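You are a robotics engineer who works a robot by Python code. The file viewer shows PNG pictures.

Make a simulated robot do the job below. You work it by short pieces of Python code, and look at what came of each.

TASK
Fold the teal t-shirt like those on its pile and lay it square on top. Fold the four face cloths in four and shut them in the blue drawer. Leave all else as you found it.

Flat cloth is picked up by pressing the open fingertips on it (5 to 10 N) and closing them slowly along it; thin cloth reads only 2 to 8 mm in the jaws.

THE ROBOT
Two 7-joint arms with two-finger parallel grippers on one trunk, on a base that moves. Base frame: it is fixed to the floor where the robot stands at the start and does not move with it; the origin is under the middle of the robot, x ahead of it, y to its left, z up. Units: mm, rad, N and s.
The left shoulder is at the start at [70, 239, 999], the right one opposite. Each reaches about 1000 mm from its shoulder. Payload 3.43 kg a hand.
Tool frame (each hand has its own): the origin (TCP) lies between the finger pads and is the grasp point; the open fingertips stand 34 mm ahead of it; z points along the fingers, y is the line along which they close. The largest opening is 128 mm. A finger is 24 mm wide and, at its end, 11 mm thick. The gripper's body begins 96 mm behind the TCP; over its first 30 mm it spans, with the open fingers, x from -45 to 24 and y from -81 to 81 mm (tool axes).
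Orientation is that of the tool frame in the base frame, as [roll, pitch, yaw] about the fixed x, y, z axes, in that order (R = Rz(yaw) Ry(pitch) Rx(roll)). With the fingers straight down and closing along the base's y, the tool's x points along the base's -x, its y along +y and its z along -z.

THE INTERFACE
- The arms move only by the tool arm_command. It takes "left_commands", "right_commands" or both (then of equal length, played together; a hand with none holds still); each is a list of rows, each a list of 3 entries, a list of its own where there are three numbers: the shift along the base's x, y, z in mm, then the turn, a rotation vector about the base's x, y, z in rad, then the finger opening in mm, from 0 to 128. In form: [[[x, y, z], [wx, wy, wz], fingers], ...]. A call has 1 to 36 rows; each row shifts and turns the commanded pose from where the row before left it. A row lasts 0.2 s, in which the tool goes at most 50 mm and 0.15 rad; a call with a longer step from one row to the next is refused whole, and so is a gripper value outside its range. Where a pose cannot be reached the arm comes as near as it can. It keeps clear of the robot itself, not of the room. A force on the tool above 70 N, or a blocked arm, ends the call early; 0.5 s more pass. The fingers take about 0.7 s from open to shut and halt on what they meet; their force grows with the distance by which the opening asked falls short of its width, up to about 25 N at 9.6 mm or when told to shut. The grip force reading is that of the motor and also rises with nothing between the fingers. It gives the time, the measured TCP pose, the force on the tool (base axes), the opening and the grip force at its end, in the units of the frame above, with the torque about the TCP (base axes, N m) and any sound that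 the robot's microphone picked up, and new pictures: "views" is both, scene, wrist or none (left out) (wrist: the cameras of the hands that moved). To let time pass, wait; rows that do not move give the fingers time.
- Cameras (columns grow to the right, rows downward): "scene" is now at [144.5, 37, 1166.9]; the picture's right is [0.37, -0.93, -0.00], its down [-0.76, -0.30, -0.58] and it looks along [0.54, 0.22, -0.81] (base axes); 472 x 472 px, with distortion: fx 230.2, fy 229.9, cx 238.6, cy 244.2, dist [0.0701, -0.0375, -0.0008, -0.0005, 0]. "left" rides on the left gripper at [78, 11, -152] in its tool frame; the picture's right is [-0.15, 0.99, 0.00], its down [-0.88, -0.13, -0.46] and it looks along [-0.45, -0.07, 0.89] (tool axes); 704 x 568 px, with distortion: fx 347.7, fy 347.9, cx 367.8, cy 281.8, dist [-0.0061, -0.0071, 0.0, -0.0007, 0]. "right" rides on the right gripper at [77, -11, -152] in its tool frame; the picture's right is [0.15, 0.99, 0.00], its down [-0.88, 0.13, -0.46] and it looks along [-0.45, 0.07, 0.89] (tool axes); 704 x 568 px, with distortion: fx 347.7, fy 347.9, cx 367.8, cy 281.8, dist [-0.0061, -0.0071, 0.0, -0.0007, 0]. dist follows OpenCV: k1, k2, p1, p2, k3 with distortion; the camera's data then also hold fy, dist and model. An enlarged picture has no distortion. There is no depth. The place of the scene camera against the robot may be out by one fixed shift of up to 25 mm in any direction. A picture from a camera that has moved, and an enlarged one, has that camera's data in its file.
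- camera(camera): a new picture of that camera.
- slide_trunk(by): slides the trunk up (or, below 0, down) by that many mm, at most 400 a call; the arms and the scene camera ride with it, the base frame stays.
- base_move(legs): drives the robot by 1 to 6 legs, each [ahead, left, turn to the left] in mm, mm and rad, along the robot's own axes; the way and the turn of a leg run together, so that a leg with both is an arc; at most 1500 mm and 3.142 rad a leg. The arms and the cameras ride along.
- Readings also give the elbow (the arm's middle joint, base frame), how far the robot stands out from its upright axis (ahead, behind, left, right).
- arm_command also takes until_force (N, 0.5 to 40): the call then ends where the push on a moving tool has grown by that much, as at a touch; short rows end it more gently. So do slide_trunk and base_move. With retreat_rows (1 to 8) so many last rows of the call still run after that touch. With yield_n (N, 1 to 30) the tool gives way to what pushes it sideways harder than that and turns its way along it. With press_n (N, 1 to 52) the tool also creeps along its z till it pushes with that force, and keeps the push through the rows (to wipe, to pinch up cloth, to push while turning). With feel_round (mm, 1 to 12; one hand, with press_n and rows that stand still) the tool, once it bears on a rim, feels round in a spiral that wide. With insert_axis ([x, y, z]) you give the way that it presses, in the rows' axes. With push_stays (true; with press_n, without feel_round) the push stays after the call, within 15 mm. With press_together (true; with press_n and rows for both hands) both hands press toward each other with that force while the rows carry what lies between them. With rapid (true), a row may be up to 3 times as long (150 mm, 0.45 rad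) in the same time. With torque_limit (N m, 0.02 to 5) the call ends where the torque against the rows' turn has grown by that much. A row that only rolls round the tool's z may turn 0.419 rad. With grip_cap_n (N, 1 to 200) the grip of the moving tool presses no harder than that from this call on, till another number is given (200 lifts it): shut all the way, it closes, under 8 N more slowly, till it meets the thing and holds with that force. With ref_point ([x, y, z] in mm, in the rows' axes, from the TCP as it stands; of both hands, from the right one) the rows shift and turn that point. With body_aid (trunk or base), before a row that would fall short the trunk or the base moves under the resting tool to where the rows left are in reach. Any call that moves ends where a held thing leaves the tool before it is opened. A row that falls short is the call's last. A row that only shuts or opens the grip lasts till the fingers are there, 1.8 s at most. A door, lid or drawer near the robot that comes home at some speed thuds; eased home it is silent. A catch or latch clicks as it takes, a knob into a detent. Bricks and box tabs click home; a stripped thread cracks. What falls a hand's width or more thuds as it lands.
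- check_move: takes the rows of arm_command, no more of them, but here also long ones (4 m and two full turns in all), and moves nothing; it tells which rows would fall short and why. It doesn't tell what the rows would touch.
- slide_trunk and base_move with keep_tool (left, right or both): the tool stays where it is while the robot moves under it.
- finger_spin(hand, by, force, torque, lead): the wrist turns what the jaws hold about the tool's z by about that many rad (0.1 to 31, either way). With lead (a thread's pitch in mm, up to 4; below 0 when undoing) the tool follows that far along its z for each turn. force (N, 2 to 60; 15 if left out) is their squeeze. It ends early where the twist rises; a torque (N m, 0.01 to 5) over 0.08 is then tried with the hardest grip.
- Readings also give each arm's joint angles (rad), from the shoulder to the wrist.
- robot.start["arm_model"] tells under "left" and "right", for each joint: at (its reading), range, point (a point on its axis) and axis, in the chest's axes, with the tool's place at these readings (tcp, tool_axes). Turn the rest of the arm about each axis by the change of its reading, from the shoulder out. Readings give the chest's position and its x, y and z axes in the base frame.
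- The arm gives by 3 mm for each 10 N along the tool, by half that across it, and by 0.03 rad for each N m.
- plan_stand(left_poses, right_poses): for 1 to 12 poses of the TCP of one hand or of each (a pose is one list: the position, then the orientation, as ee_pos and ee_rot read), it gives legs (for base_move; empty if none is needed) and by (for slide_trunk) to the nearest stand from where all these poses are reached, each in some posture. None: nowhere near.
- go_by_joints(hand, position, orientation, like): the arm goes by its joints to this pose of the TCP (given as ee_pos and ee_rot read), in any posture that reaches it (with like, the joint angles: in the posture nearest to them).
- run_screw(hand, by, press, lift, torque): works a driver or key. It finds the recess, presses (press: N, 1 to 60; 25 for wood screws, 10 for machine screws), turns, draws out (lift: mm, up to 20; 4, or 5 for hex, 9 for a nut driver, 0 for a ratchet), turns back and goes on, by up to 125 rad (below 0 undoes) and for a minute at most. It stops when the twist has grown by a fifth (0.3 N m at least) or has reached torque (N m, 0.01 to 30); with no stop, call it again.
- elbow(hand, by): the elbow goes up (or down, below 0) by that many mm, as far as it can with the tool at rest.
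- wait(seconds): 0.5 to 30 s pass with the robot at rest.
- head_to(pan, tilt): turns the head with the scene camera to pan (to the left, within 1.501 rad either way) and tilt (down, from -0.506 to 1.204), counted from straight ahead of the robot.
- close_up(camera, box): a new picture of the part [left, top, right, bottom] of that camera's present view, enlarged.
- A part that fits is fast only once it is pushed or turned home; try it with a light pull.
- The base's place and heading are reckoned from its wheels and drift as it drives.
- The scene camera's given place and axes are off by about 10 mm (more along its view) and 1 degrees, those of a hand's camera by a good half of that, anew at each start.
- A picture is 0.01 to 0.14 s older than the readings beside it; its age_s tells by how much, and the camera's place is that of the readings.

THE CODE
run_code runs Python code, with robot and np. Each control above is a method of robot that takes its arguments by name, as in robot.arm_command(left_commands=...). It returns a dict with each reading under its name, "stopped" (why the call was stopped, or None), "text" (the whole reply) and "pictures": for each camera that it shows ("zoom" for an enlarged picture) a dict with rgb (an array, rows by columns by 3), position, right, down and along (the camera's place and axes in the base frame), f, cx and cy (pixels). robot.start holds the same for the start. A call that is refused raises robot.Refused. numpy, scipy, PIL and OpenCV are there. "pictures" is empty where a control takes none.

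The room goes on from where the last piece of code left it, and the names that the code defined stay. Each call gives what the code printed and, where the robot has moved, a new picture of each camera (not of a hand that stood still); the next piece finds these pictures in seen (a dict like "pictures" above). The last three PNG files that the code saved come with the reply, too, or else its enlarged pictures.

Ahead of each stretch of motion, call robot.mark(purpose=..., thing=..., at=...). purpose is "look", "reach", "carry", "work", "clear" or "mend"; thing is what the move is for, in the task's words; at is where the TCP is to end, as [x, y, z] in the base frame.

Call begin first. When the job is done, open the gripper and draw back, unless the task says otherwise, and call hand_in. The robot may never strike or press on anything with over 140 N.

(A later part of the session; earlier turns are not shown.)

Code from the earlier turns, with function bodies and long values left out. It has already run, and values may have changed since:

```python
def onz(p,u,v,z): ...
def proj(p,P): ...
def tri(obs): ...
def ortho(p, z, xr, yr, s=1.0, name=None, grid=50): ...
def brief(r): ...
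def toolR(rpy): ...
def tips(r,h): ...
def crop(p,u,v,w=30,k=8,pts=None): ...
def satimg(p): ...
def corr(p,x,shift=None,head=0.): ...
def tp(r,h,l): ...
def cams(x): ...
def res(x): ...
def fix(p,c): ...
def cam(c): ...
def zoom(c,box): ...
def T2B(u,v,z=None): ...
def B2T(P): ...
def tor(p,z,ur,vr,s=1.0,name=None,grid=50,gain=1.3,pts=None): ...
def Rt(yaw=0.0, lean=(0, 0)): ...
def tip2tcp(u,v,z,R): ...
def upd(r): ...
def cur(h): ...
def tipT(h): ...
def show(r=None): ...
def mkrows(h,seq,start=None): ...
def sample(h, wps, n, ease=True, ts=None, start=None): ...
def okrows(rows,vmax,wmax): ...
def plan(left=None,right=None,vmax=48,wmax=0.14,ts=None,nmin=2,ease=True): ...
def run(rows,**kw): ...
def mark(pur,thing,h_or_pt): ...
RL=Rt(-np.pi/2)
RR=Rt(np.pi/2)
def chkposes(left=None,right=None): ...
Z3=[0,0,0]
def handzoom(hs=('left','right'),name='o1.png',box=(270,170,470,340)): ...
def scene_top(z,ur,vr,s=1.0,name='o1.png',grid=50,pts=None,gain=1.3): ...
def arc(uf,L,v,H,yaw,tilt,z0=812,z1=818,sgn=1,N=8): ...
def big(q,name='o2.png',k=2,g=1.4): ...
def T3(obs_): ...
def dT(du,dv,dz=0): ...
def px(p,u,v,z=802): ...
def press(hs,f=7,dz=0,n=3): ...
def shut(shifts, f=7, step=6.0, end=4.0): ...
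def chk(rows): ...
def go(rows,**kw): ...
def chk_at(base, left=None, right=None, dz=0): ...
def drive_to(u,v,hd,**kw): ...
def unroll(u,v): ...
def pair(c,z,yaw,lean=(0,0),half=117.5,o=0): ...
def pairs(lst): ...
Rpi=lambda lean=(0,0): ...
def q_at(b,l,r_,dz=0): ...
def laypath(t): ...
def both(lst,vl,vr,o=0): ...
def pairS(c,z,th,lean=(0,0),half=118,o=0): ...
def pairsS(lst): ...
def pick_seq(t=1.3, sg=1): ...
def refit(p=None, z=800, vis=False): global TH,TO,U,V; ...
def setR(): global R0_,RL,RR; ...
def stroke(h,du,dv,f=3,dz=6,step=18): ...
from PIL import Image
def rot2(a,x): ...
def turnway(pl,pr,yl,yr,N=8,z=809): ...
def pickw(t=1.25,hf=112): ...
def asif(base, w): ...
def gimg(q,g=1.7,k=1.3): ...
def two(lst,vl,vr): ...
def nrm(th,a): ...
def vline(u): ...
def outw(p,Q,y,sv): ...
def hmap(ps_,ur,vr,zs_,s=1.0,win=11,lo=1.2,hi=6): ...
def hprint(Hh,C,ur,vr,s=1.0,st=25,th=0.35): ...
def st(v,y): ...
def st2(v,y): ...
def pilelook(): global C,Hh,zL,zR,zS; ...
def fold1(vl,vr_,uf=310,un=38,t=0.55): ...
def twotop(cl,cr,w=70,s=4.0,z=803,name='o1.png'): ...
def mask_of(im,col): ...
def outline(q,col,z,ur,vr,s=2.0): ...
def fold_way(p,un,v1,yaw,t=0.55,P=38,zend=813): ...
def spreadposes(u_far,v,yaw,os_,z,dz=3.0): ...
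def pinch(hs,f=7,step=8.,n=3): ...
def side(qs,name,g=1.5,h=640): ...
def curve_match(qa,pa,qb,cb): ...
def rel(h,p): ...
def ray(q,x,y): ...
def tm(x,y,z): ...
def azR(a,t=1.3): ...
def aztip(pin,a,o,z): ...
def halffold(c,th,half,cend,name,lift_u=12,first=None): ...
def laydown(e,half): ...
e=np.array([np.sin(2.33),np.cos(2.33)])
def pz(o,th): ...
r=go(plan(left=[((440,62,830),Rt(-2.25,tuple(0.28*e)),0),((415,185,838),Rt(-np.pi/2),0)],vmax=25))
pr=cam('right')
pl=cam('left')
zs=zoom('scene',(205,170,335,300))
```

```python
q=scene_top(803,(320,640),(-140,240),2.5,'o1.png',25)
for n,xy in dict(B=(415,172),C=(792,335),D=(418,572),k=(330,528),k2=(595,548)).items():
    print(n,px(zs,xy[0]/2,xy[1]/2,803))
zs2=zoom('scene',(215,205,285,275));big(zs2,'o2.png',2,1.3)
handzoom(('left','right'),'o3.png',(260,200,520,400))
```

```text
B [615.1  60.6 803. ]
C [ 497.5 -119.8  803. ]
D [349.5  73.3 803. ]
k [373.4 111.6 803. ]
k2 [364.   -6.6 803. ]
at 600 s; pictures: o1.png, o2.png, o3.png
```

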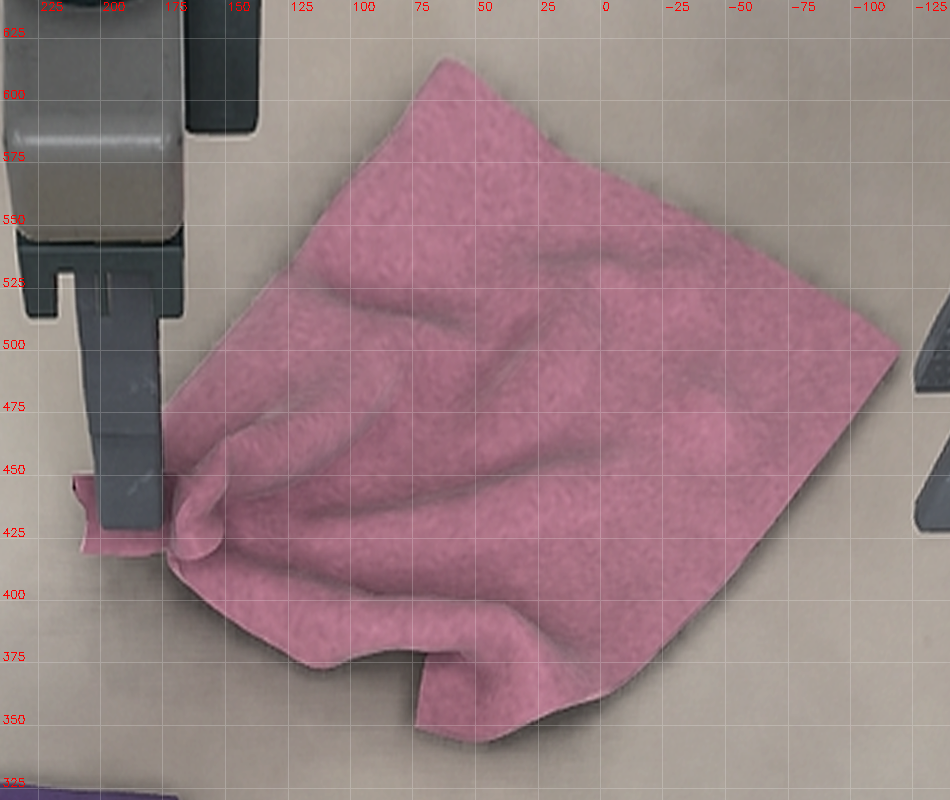

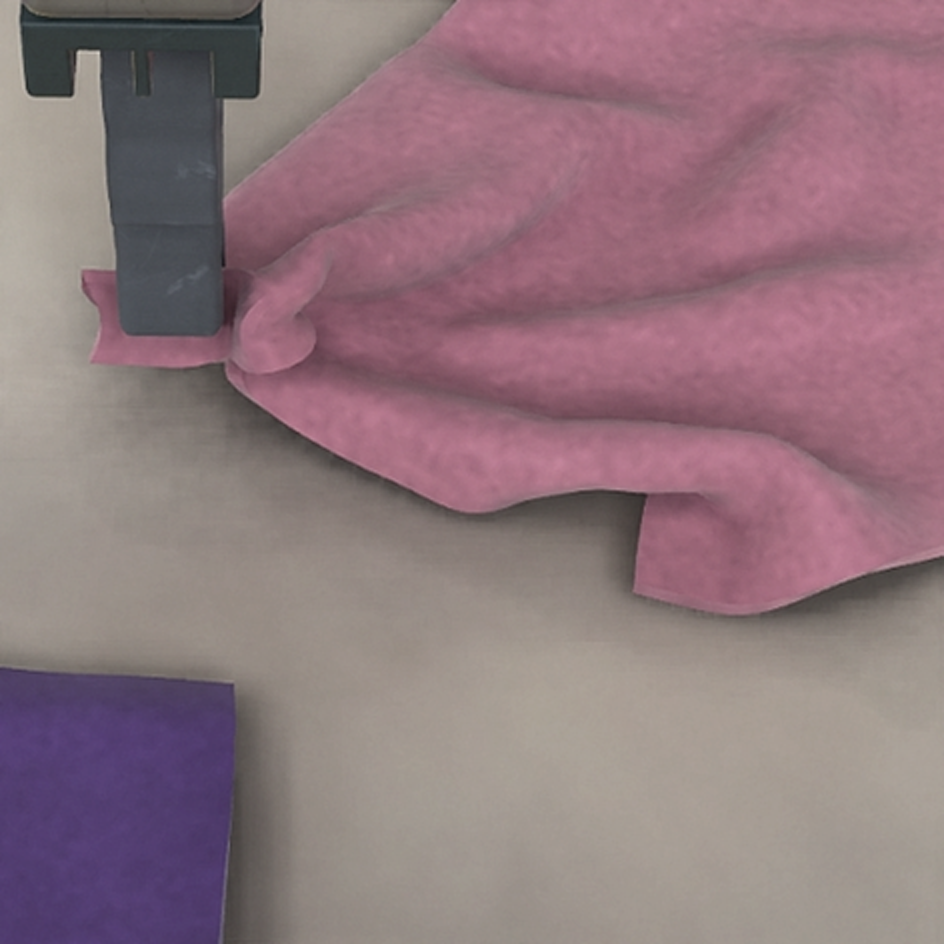

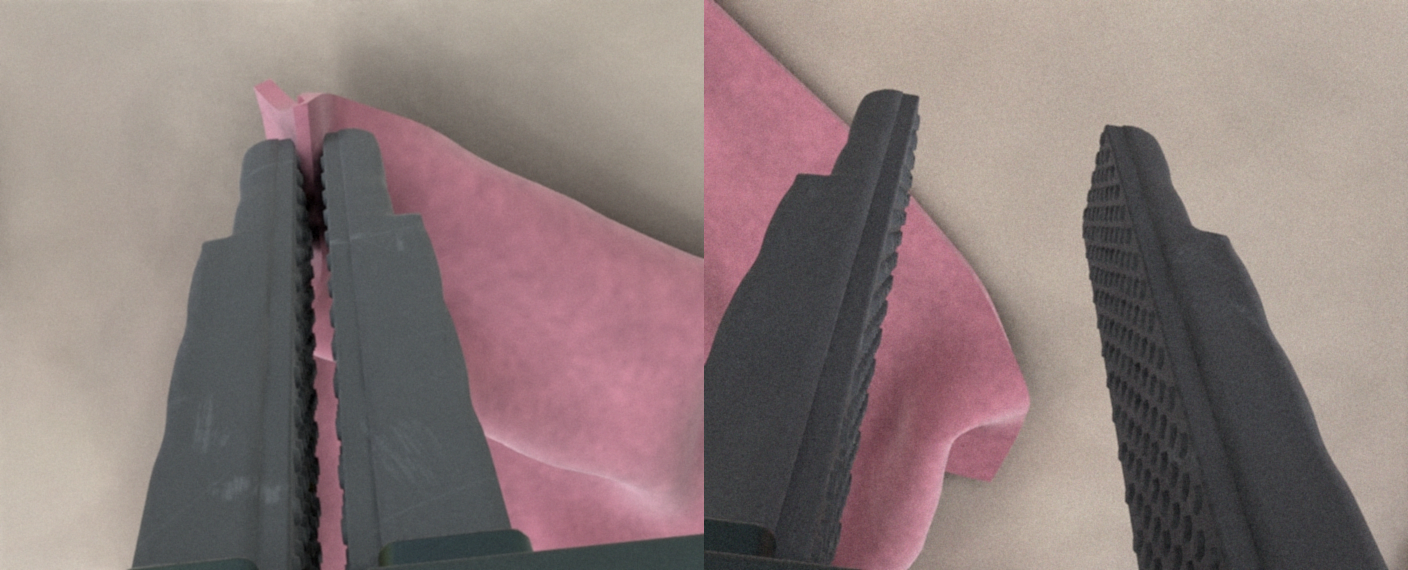

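```python
mark('carry','pink face cloth: bring its flat corners into reach',(262,125,815))
r=go(plan(left=[((345,150,835),RL,0),((262,122,822),RL,0)],vmax=25))
q=scene_top(803,(170,620),(-180,260),2.0,'o1.png',25)
pr=cam('right');pl=cam('left')
side([pl,pr],'o2.png',1.4,700)
```

```text
rows 8 every row is in reach
t 601.8 stopped None
  left tip [262.3 122.2 822.1] z-axis [-0.  0. -1.] F [-0.1, -0.3, 0.2] M [0.03, -0.09, -0.07] open 4.4 gf 24.6 q [ 1.25  0.19 -1.58  1.74  1.25 -1.56 -0.02]
  right tip [374.3 -94.2 899.6] z-axis [-0.  0. -1.] F [0.2, 0.4, 0.0] M [-0.07, 0.02, -0.03] open 35.7 gf 0.0 q [ 1.66  0.74 -1.89  1.71  1.6  -1.3  -0.62]
at 602 s; pictures: scene, left, o1.png, o2.png
```

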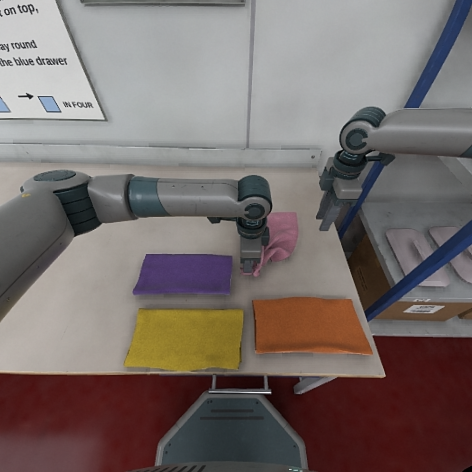

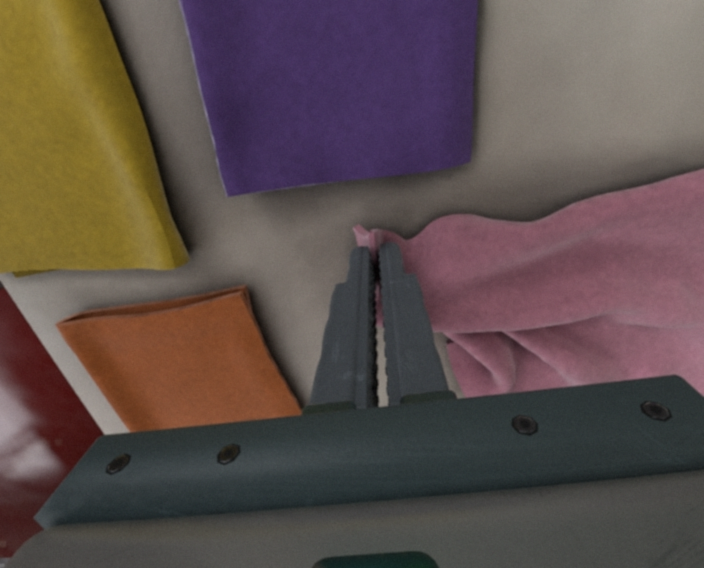

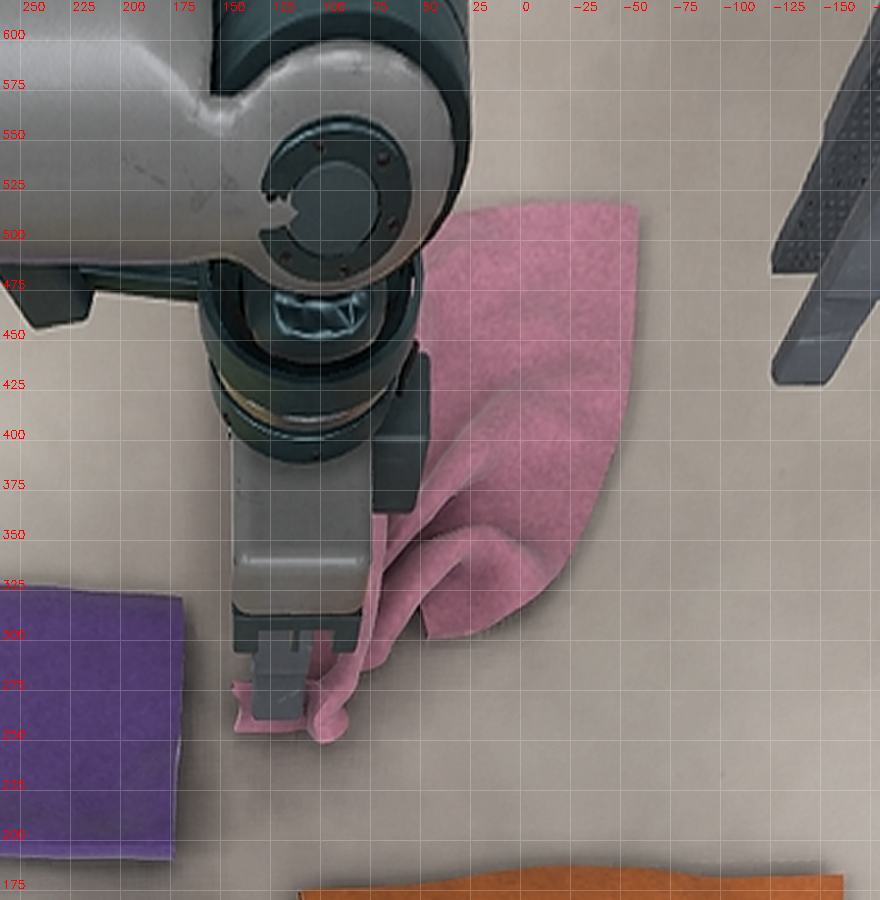

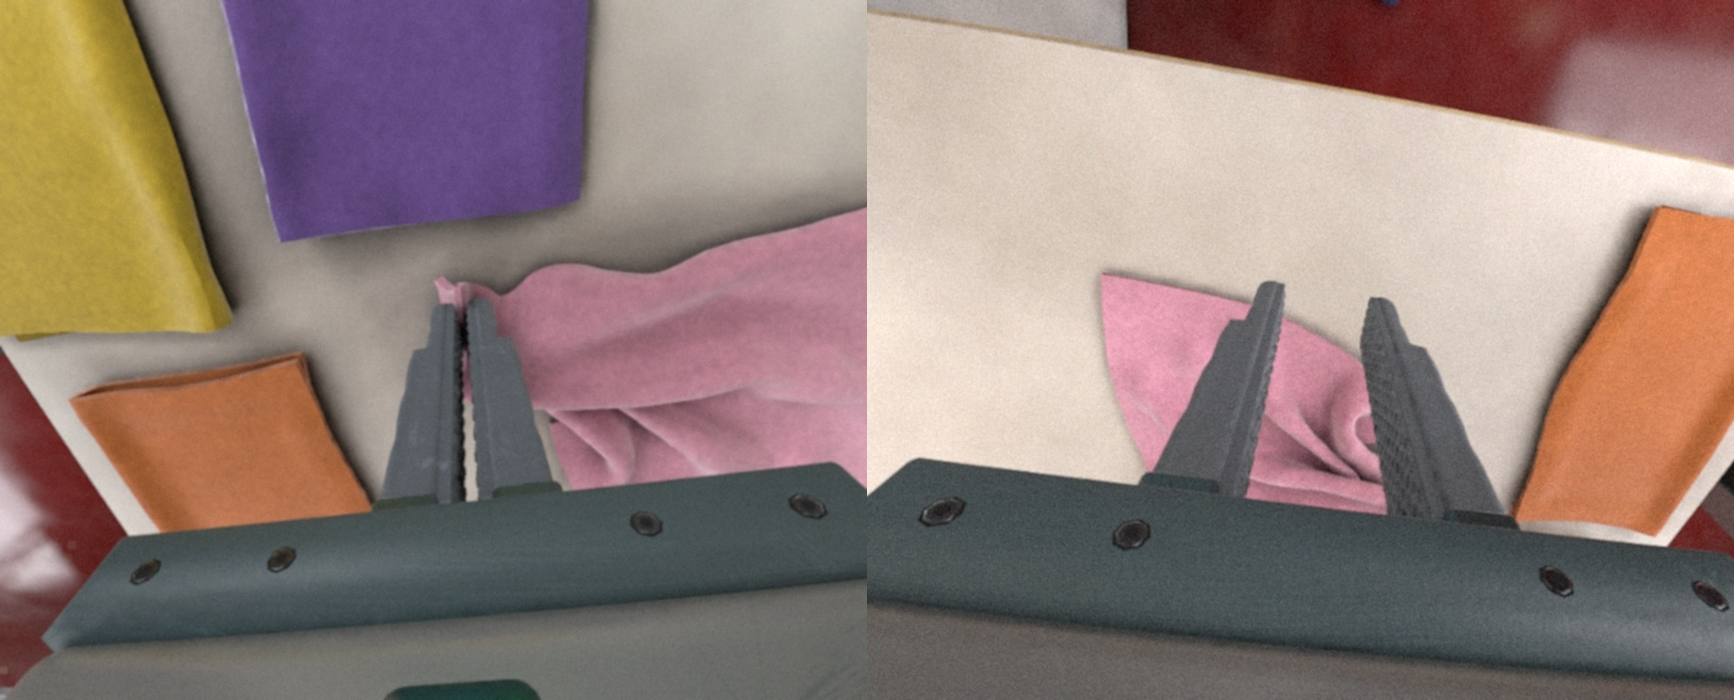

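```python
Cp=px(pr,(1102-867)*568/700,272*568/700,803);print(Cp)
mark('clear','pink face cloth',(262,122,845))
r=go({'left':[[dT(0,0,-4),Z3,16],[dT(0,0,4),Z3,32],[dT(0,0,20),Z3,38]]})
mark('reach','pink face cloth: far corners',(470,135,870))
r=go(plan(left=[((330,128,880),RL,38),((465,135,872),RL,38)],right=[((430,-70,885),RR,38),((488,-48,868),RR,38)],vmax=40))
pr=cam('right');pl=cam('left')
side([pl,pr],'o2.png',1.4,700)
q=scene_top(803,(170,620),(-180,260),2.0,'o1.png',25)
```

```text
[516.7 -62.  803. ]
rows 3 every row is in reach
t 602.9 stopped None
  left tip [262.2 122.4 841.7] z-axis [ 0. -0. -1.] F [-0.6, -0.6, 0.0] M [0.09, -0.12, -0.02] open 38.4 gf 0.1 q [ 1.28  0.2  -1.56  1.77  1.28 -1.58 -0.01]
  right tip [374.3 -94.3 899.4] z-axis [-0.  0. -1.] F [-0.1, 0.4, -0.4] M [-0.09, -0.02, -0.03] open 35.7 gf 0.0 q [ 1.66  0.74 -1.89  1.71  1.6  -1.3  -0.62]
rows 7 every row is in reach
t 604.9 stopped None
  left tip [465.2 134.8 872.3] z-axis [-0. -0. -1.] F [-0.7, 0.1, 0.2] M [-0.05, -0.13, -0.01] open 38.4 gf 0.1 q [ 1.38  0.03 -1.48  0.98  1.37 -1.53 -0.63]
  right tip [487.7 -48.1 868.6] z-axis [-0.   -0.01 -1.  ] F [0.0, -0.3, -0.2] M [0.05, -0.05, -0.02] open 38.9 gf 0.0 q [ 1.55  0.46 -1.84  1.18  1.66 -1.31 -0.85]
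at 605 s; pictures: scene, right, left, o2.png, o1.png
```

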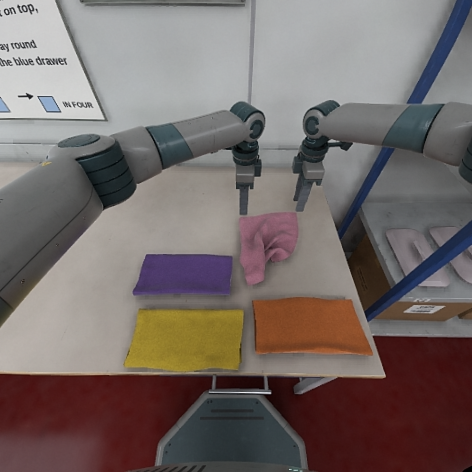

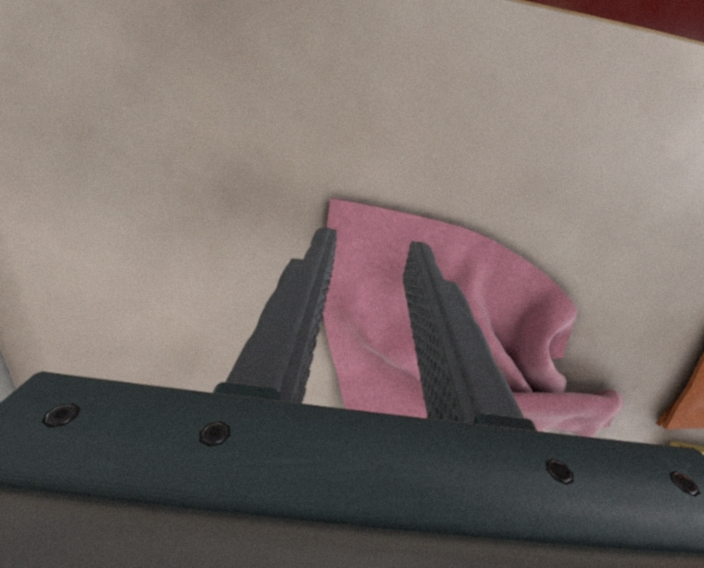

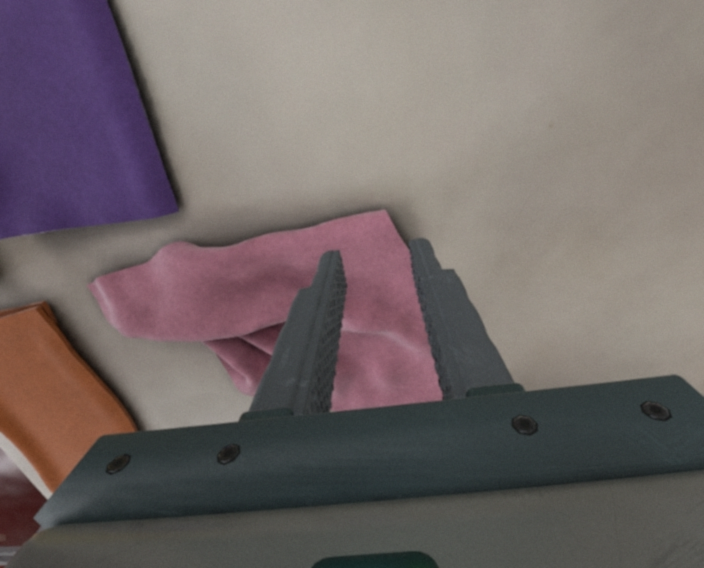

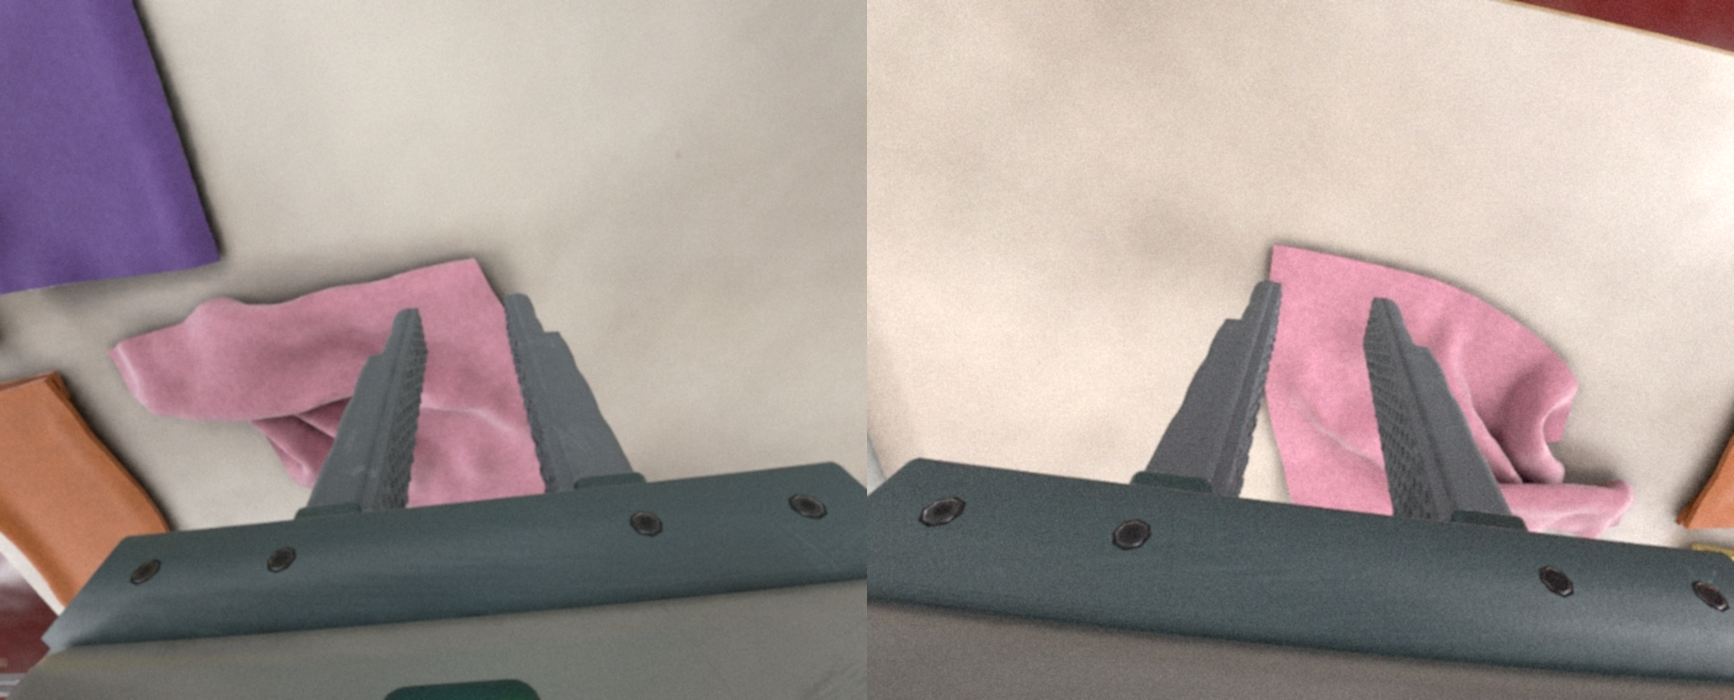

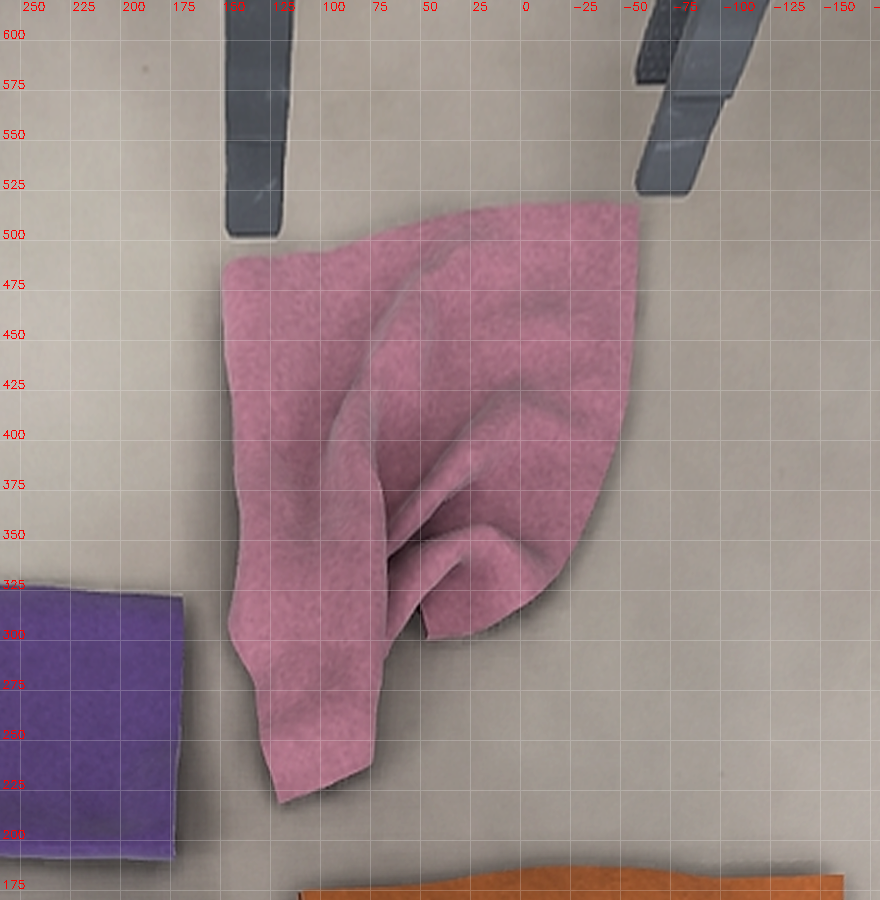

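```python
zl=zoom('left',(280,150,450,290));zl2=zoom('left',(70,170,400,400));zs=zoom('scene',(228,200,280,252))
side([zl,zl2],'o1.png',1.5,700);big(zs,'o2.png',2,1.3)
ur=(290,530);vr=(-70,170)
Hh,Cc=hmap([zl2,q,pl],ur,vr,np.arange(798,840,1.5),1.0,7,0.8,5);hprint(Hh,Cc,ur,vr,1.0,15,0.3)
```

```text
u|v  163  148  133  118  103   88   73   58   43   28   13   -2  -17  -32  -47  -62
   523    .    .    .    .    .    .    .    .    .    .    .    .    .    .    .    .
   508    .    .    .    .    .    .    .    .    .    .    .    .    .    .    .    .
   493    .    .    .    .    .    .    .    .    .    .    .    .    .    .    .    .
   478  810    .    .    .    .    .    .    .    .    .    .    .    .    .    .    .
   463  811  811  823  822    .  802    .  835  817    .    .  805    .    .    .    .
   448  811  811  811  814  817  838  804  819  808  802  802  805  829  817  798  798
   433  814  814  814  828  798  832  810  820  808  802  802  802  804  804  798  798
   418  814  814  814  798  828  834  808  798  838  823  838  804  804  802  798  798
   403  813  810  810  808  816  838  832  822  825  810  828  826  822  801  802    .
   388  811  808  808  808  805  814  825  799  838  834  826  828  798  798  798    .
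   373  814  813  814  810  805  826  828  832  817  817  826  813  801  798    .    .
   358  814  814  814  817  816  831  831  831  817  798  811  813  802  798    .    .
   343  810  811  811  817  817  832  832  816  816  825  813  813  810  798    .    .
   328  798  808  810  823  823  831  828  826  822  822  819  814  798  798    .    .
   313  802  805  805  823  825  829  828  804  802  820  798  807  798  798    .    .
   298  807  802  802  819  834  831  829  805  804  798  798  798  798  798    .    .
at 605 s; pictures: o1.png, o2.png
```

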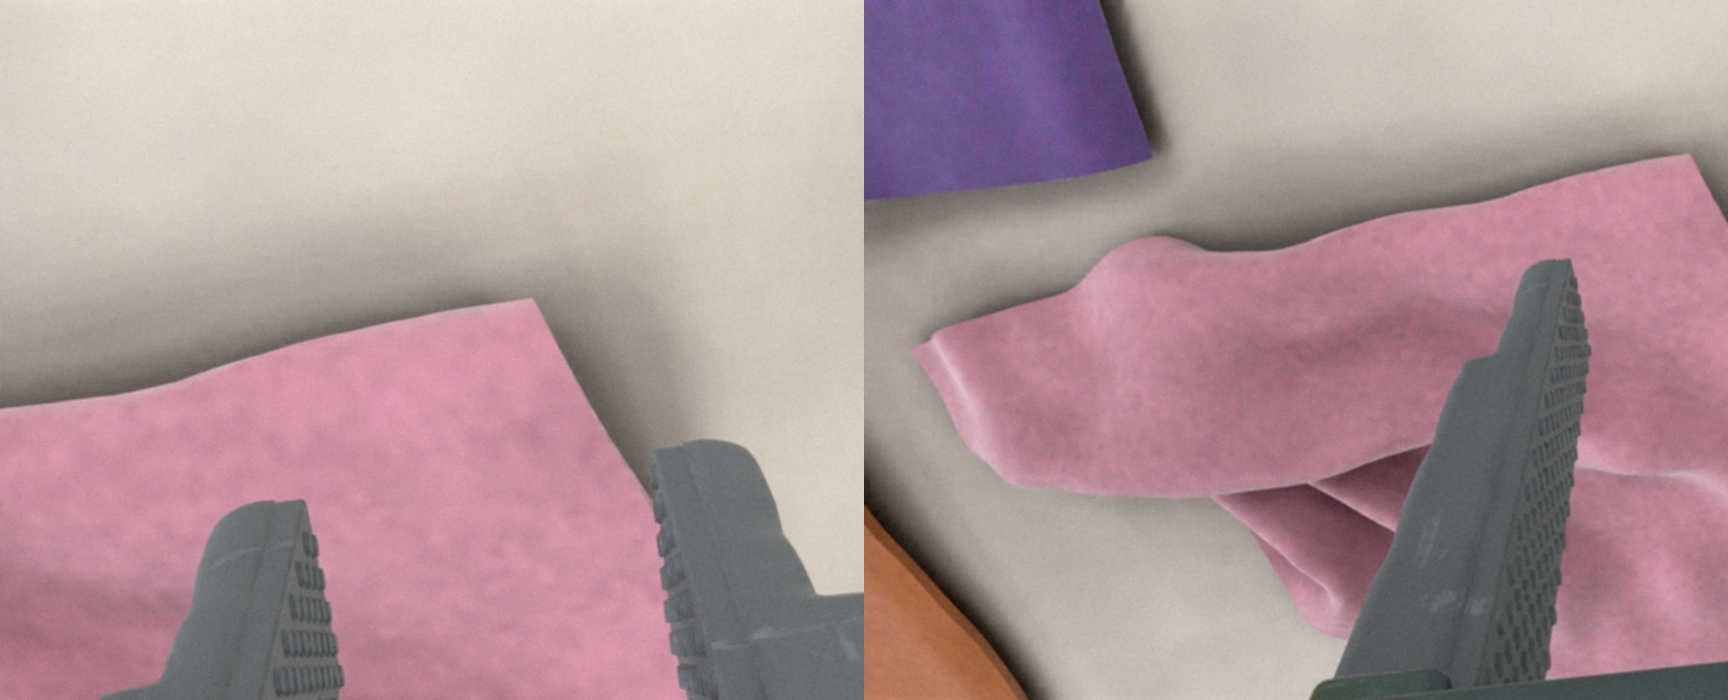

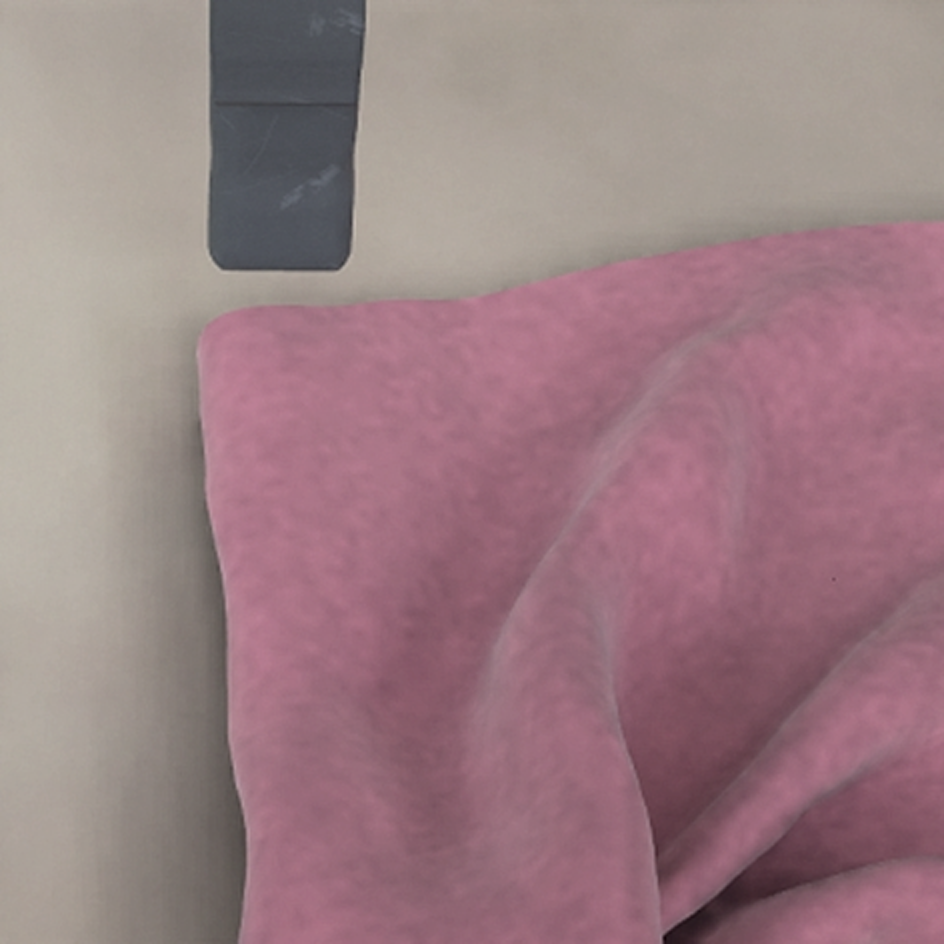

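```python
zr=zoom('right',(450,250,640,440));zs=zoom('scene',(245,228,300,283));zl=zoom('left',(150,300,330,420))
side([zr,zl],'o1.png',1.6,700);big(zs,'o2.png',2,1.3)
a=tor(zs,804,(280,400),(-50,90),5.0,None,10,1.4);b=tor(zr,804,(280,400),(-50,90),5.0,None,10,1.6)
Image.fromarray(np.hstack([a,b])).save('o3.png')
```

```text
at 605 s; pictures: o1.png, o2.png, o3.png
```

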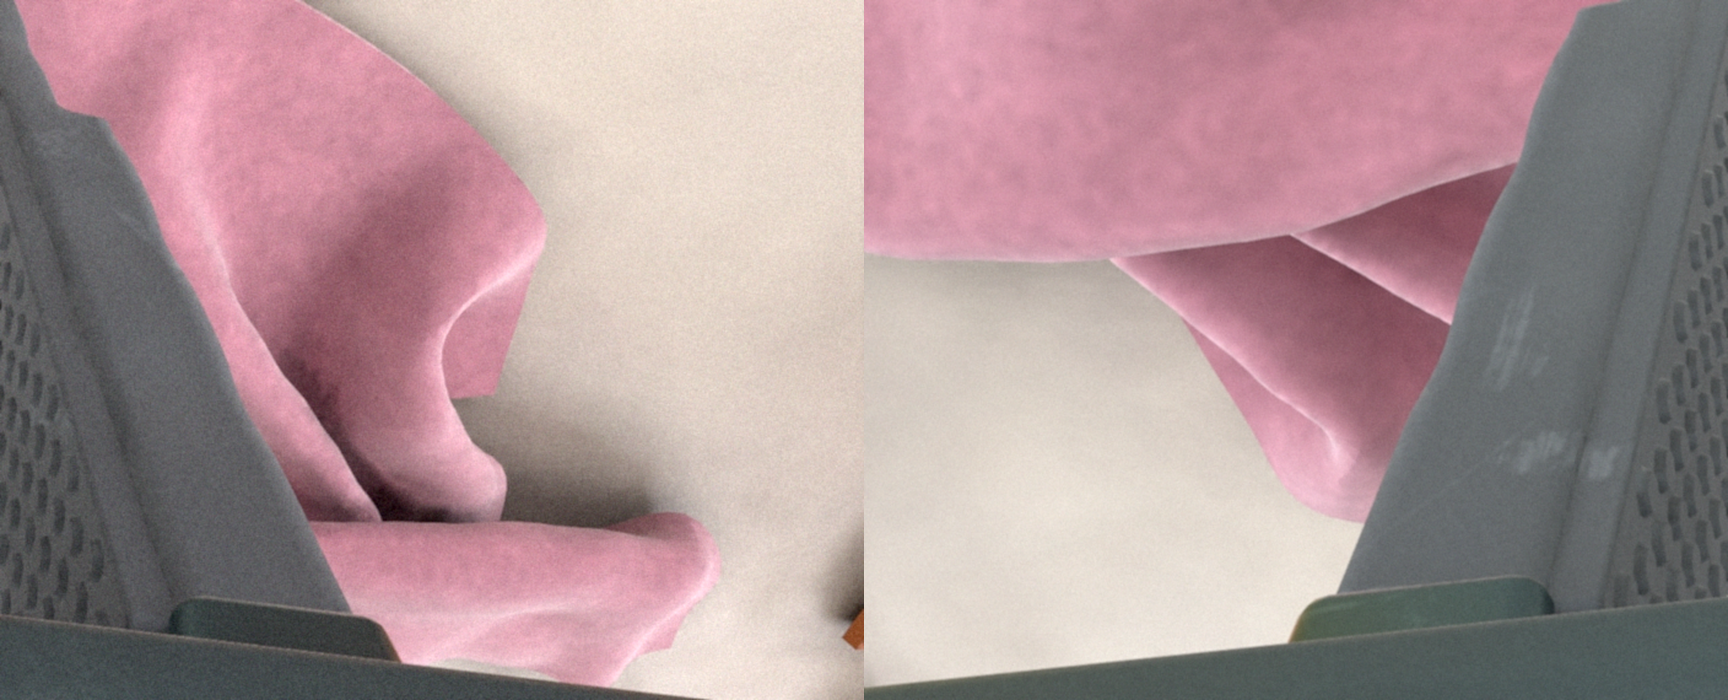

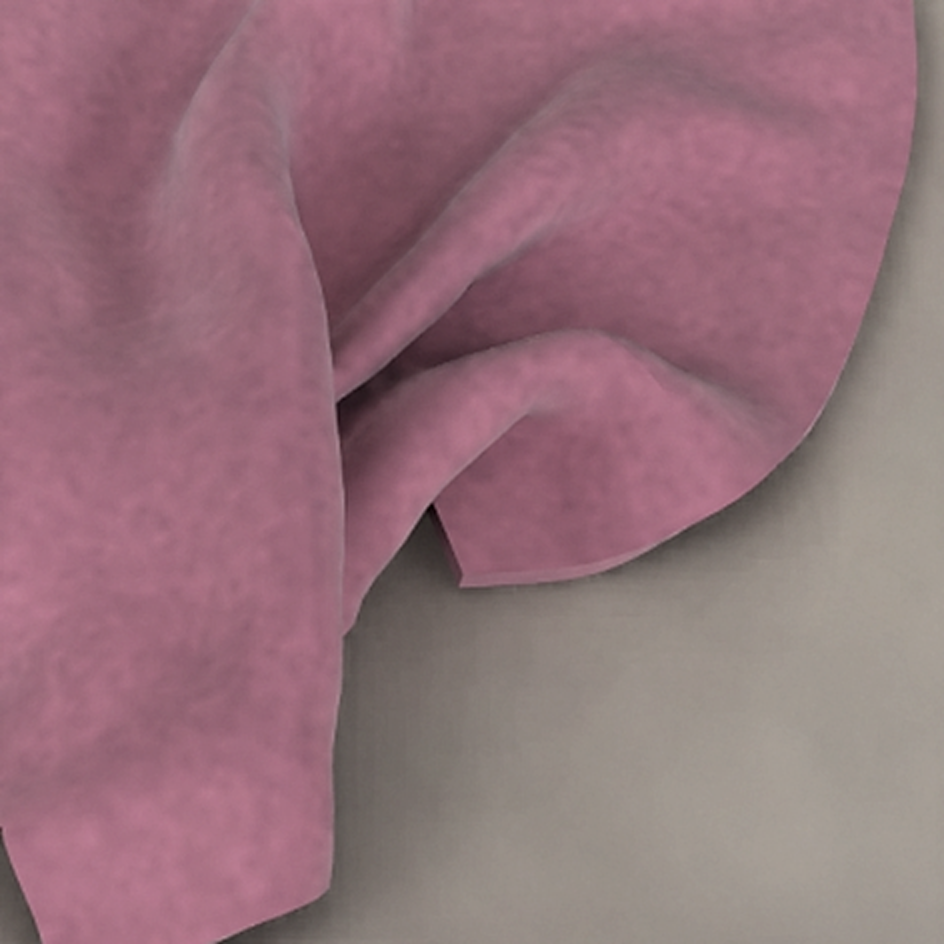

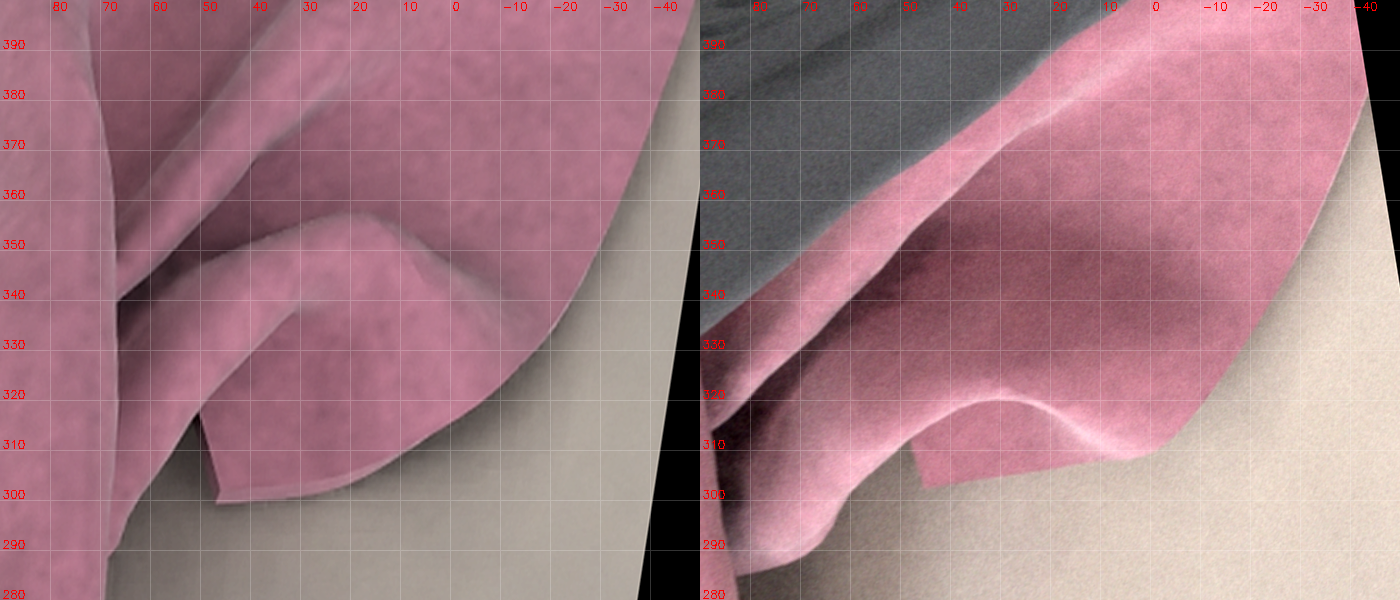

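```python
RDl=Rt(-1.27);RC=Rt(np.pi-0.05)
rows=plan(left=[((390,65,875),Rt(-1.4),40),((332,14,850),RDl,40)],right=[((496,-40,866),Rt(2.4),38),((502,-34,845),RC,38)],vmax=40)
print(chk(rows))
chkposes(left=[((332,14,850),RDl,40),((332,14,804),RDl,40)],right=[((502,-34,845),RC,38),((502,-34,804),RC,38)])
```

```text
rows 13 every row is in reach
True
every row is in reach
at 605 s; pictures: scene
```

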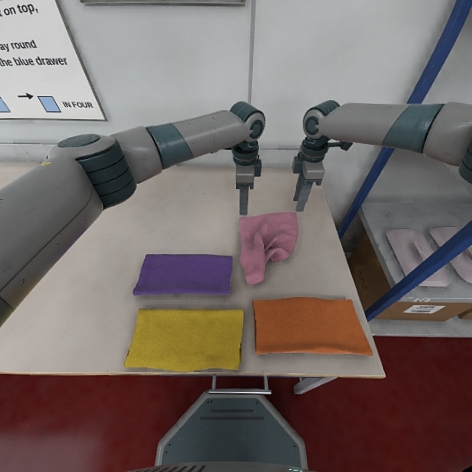

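```python
mark('reach','pink face cloth: two corners of one edge',(332,14,804))
r=go(rows)
twotop((332,14),(502,-34),55,6.0,804,'o1.png')
handzoom(name='o2.png',box=(250,150,480,340))
zs=zoom('scene',(245,228,300,283));big(zs,'o3.png',2,1.3)
```

```text
rows 13 every row is in reach
t 609.1 stopped None
  left tip [331.8  14.  850. ] z-axis [ 0.    0.01 -1.  ] F [-0.8, 0.0, 0.9] M [-0.04, -0.13, -0.01] open 38.4 gf 0.1 q [ 1.31 -0.09 -1.53  1.28  1.3  -1.56  0.09]
  right tip [501.9 -34.3 845.1] z-axis [-0.  0. -1.] F [0.4, -0.2, 0.2] M [0.05, 0.02, -0.01] open 38.9 gf 0.1 q [ 1.5   0.4  -1.81  1.07  1.64 -1.3  -2.41]
at 609 s; pictures: scene, right, left, o1.png, o2.png, o3.png
```

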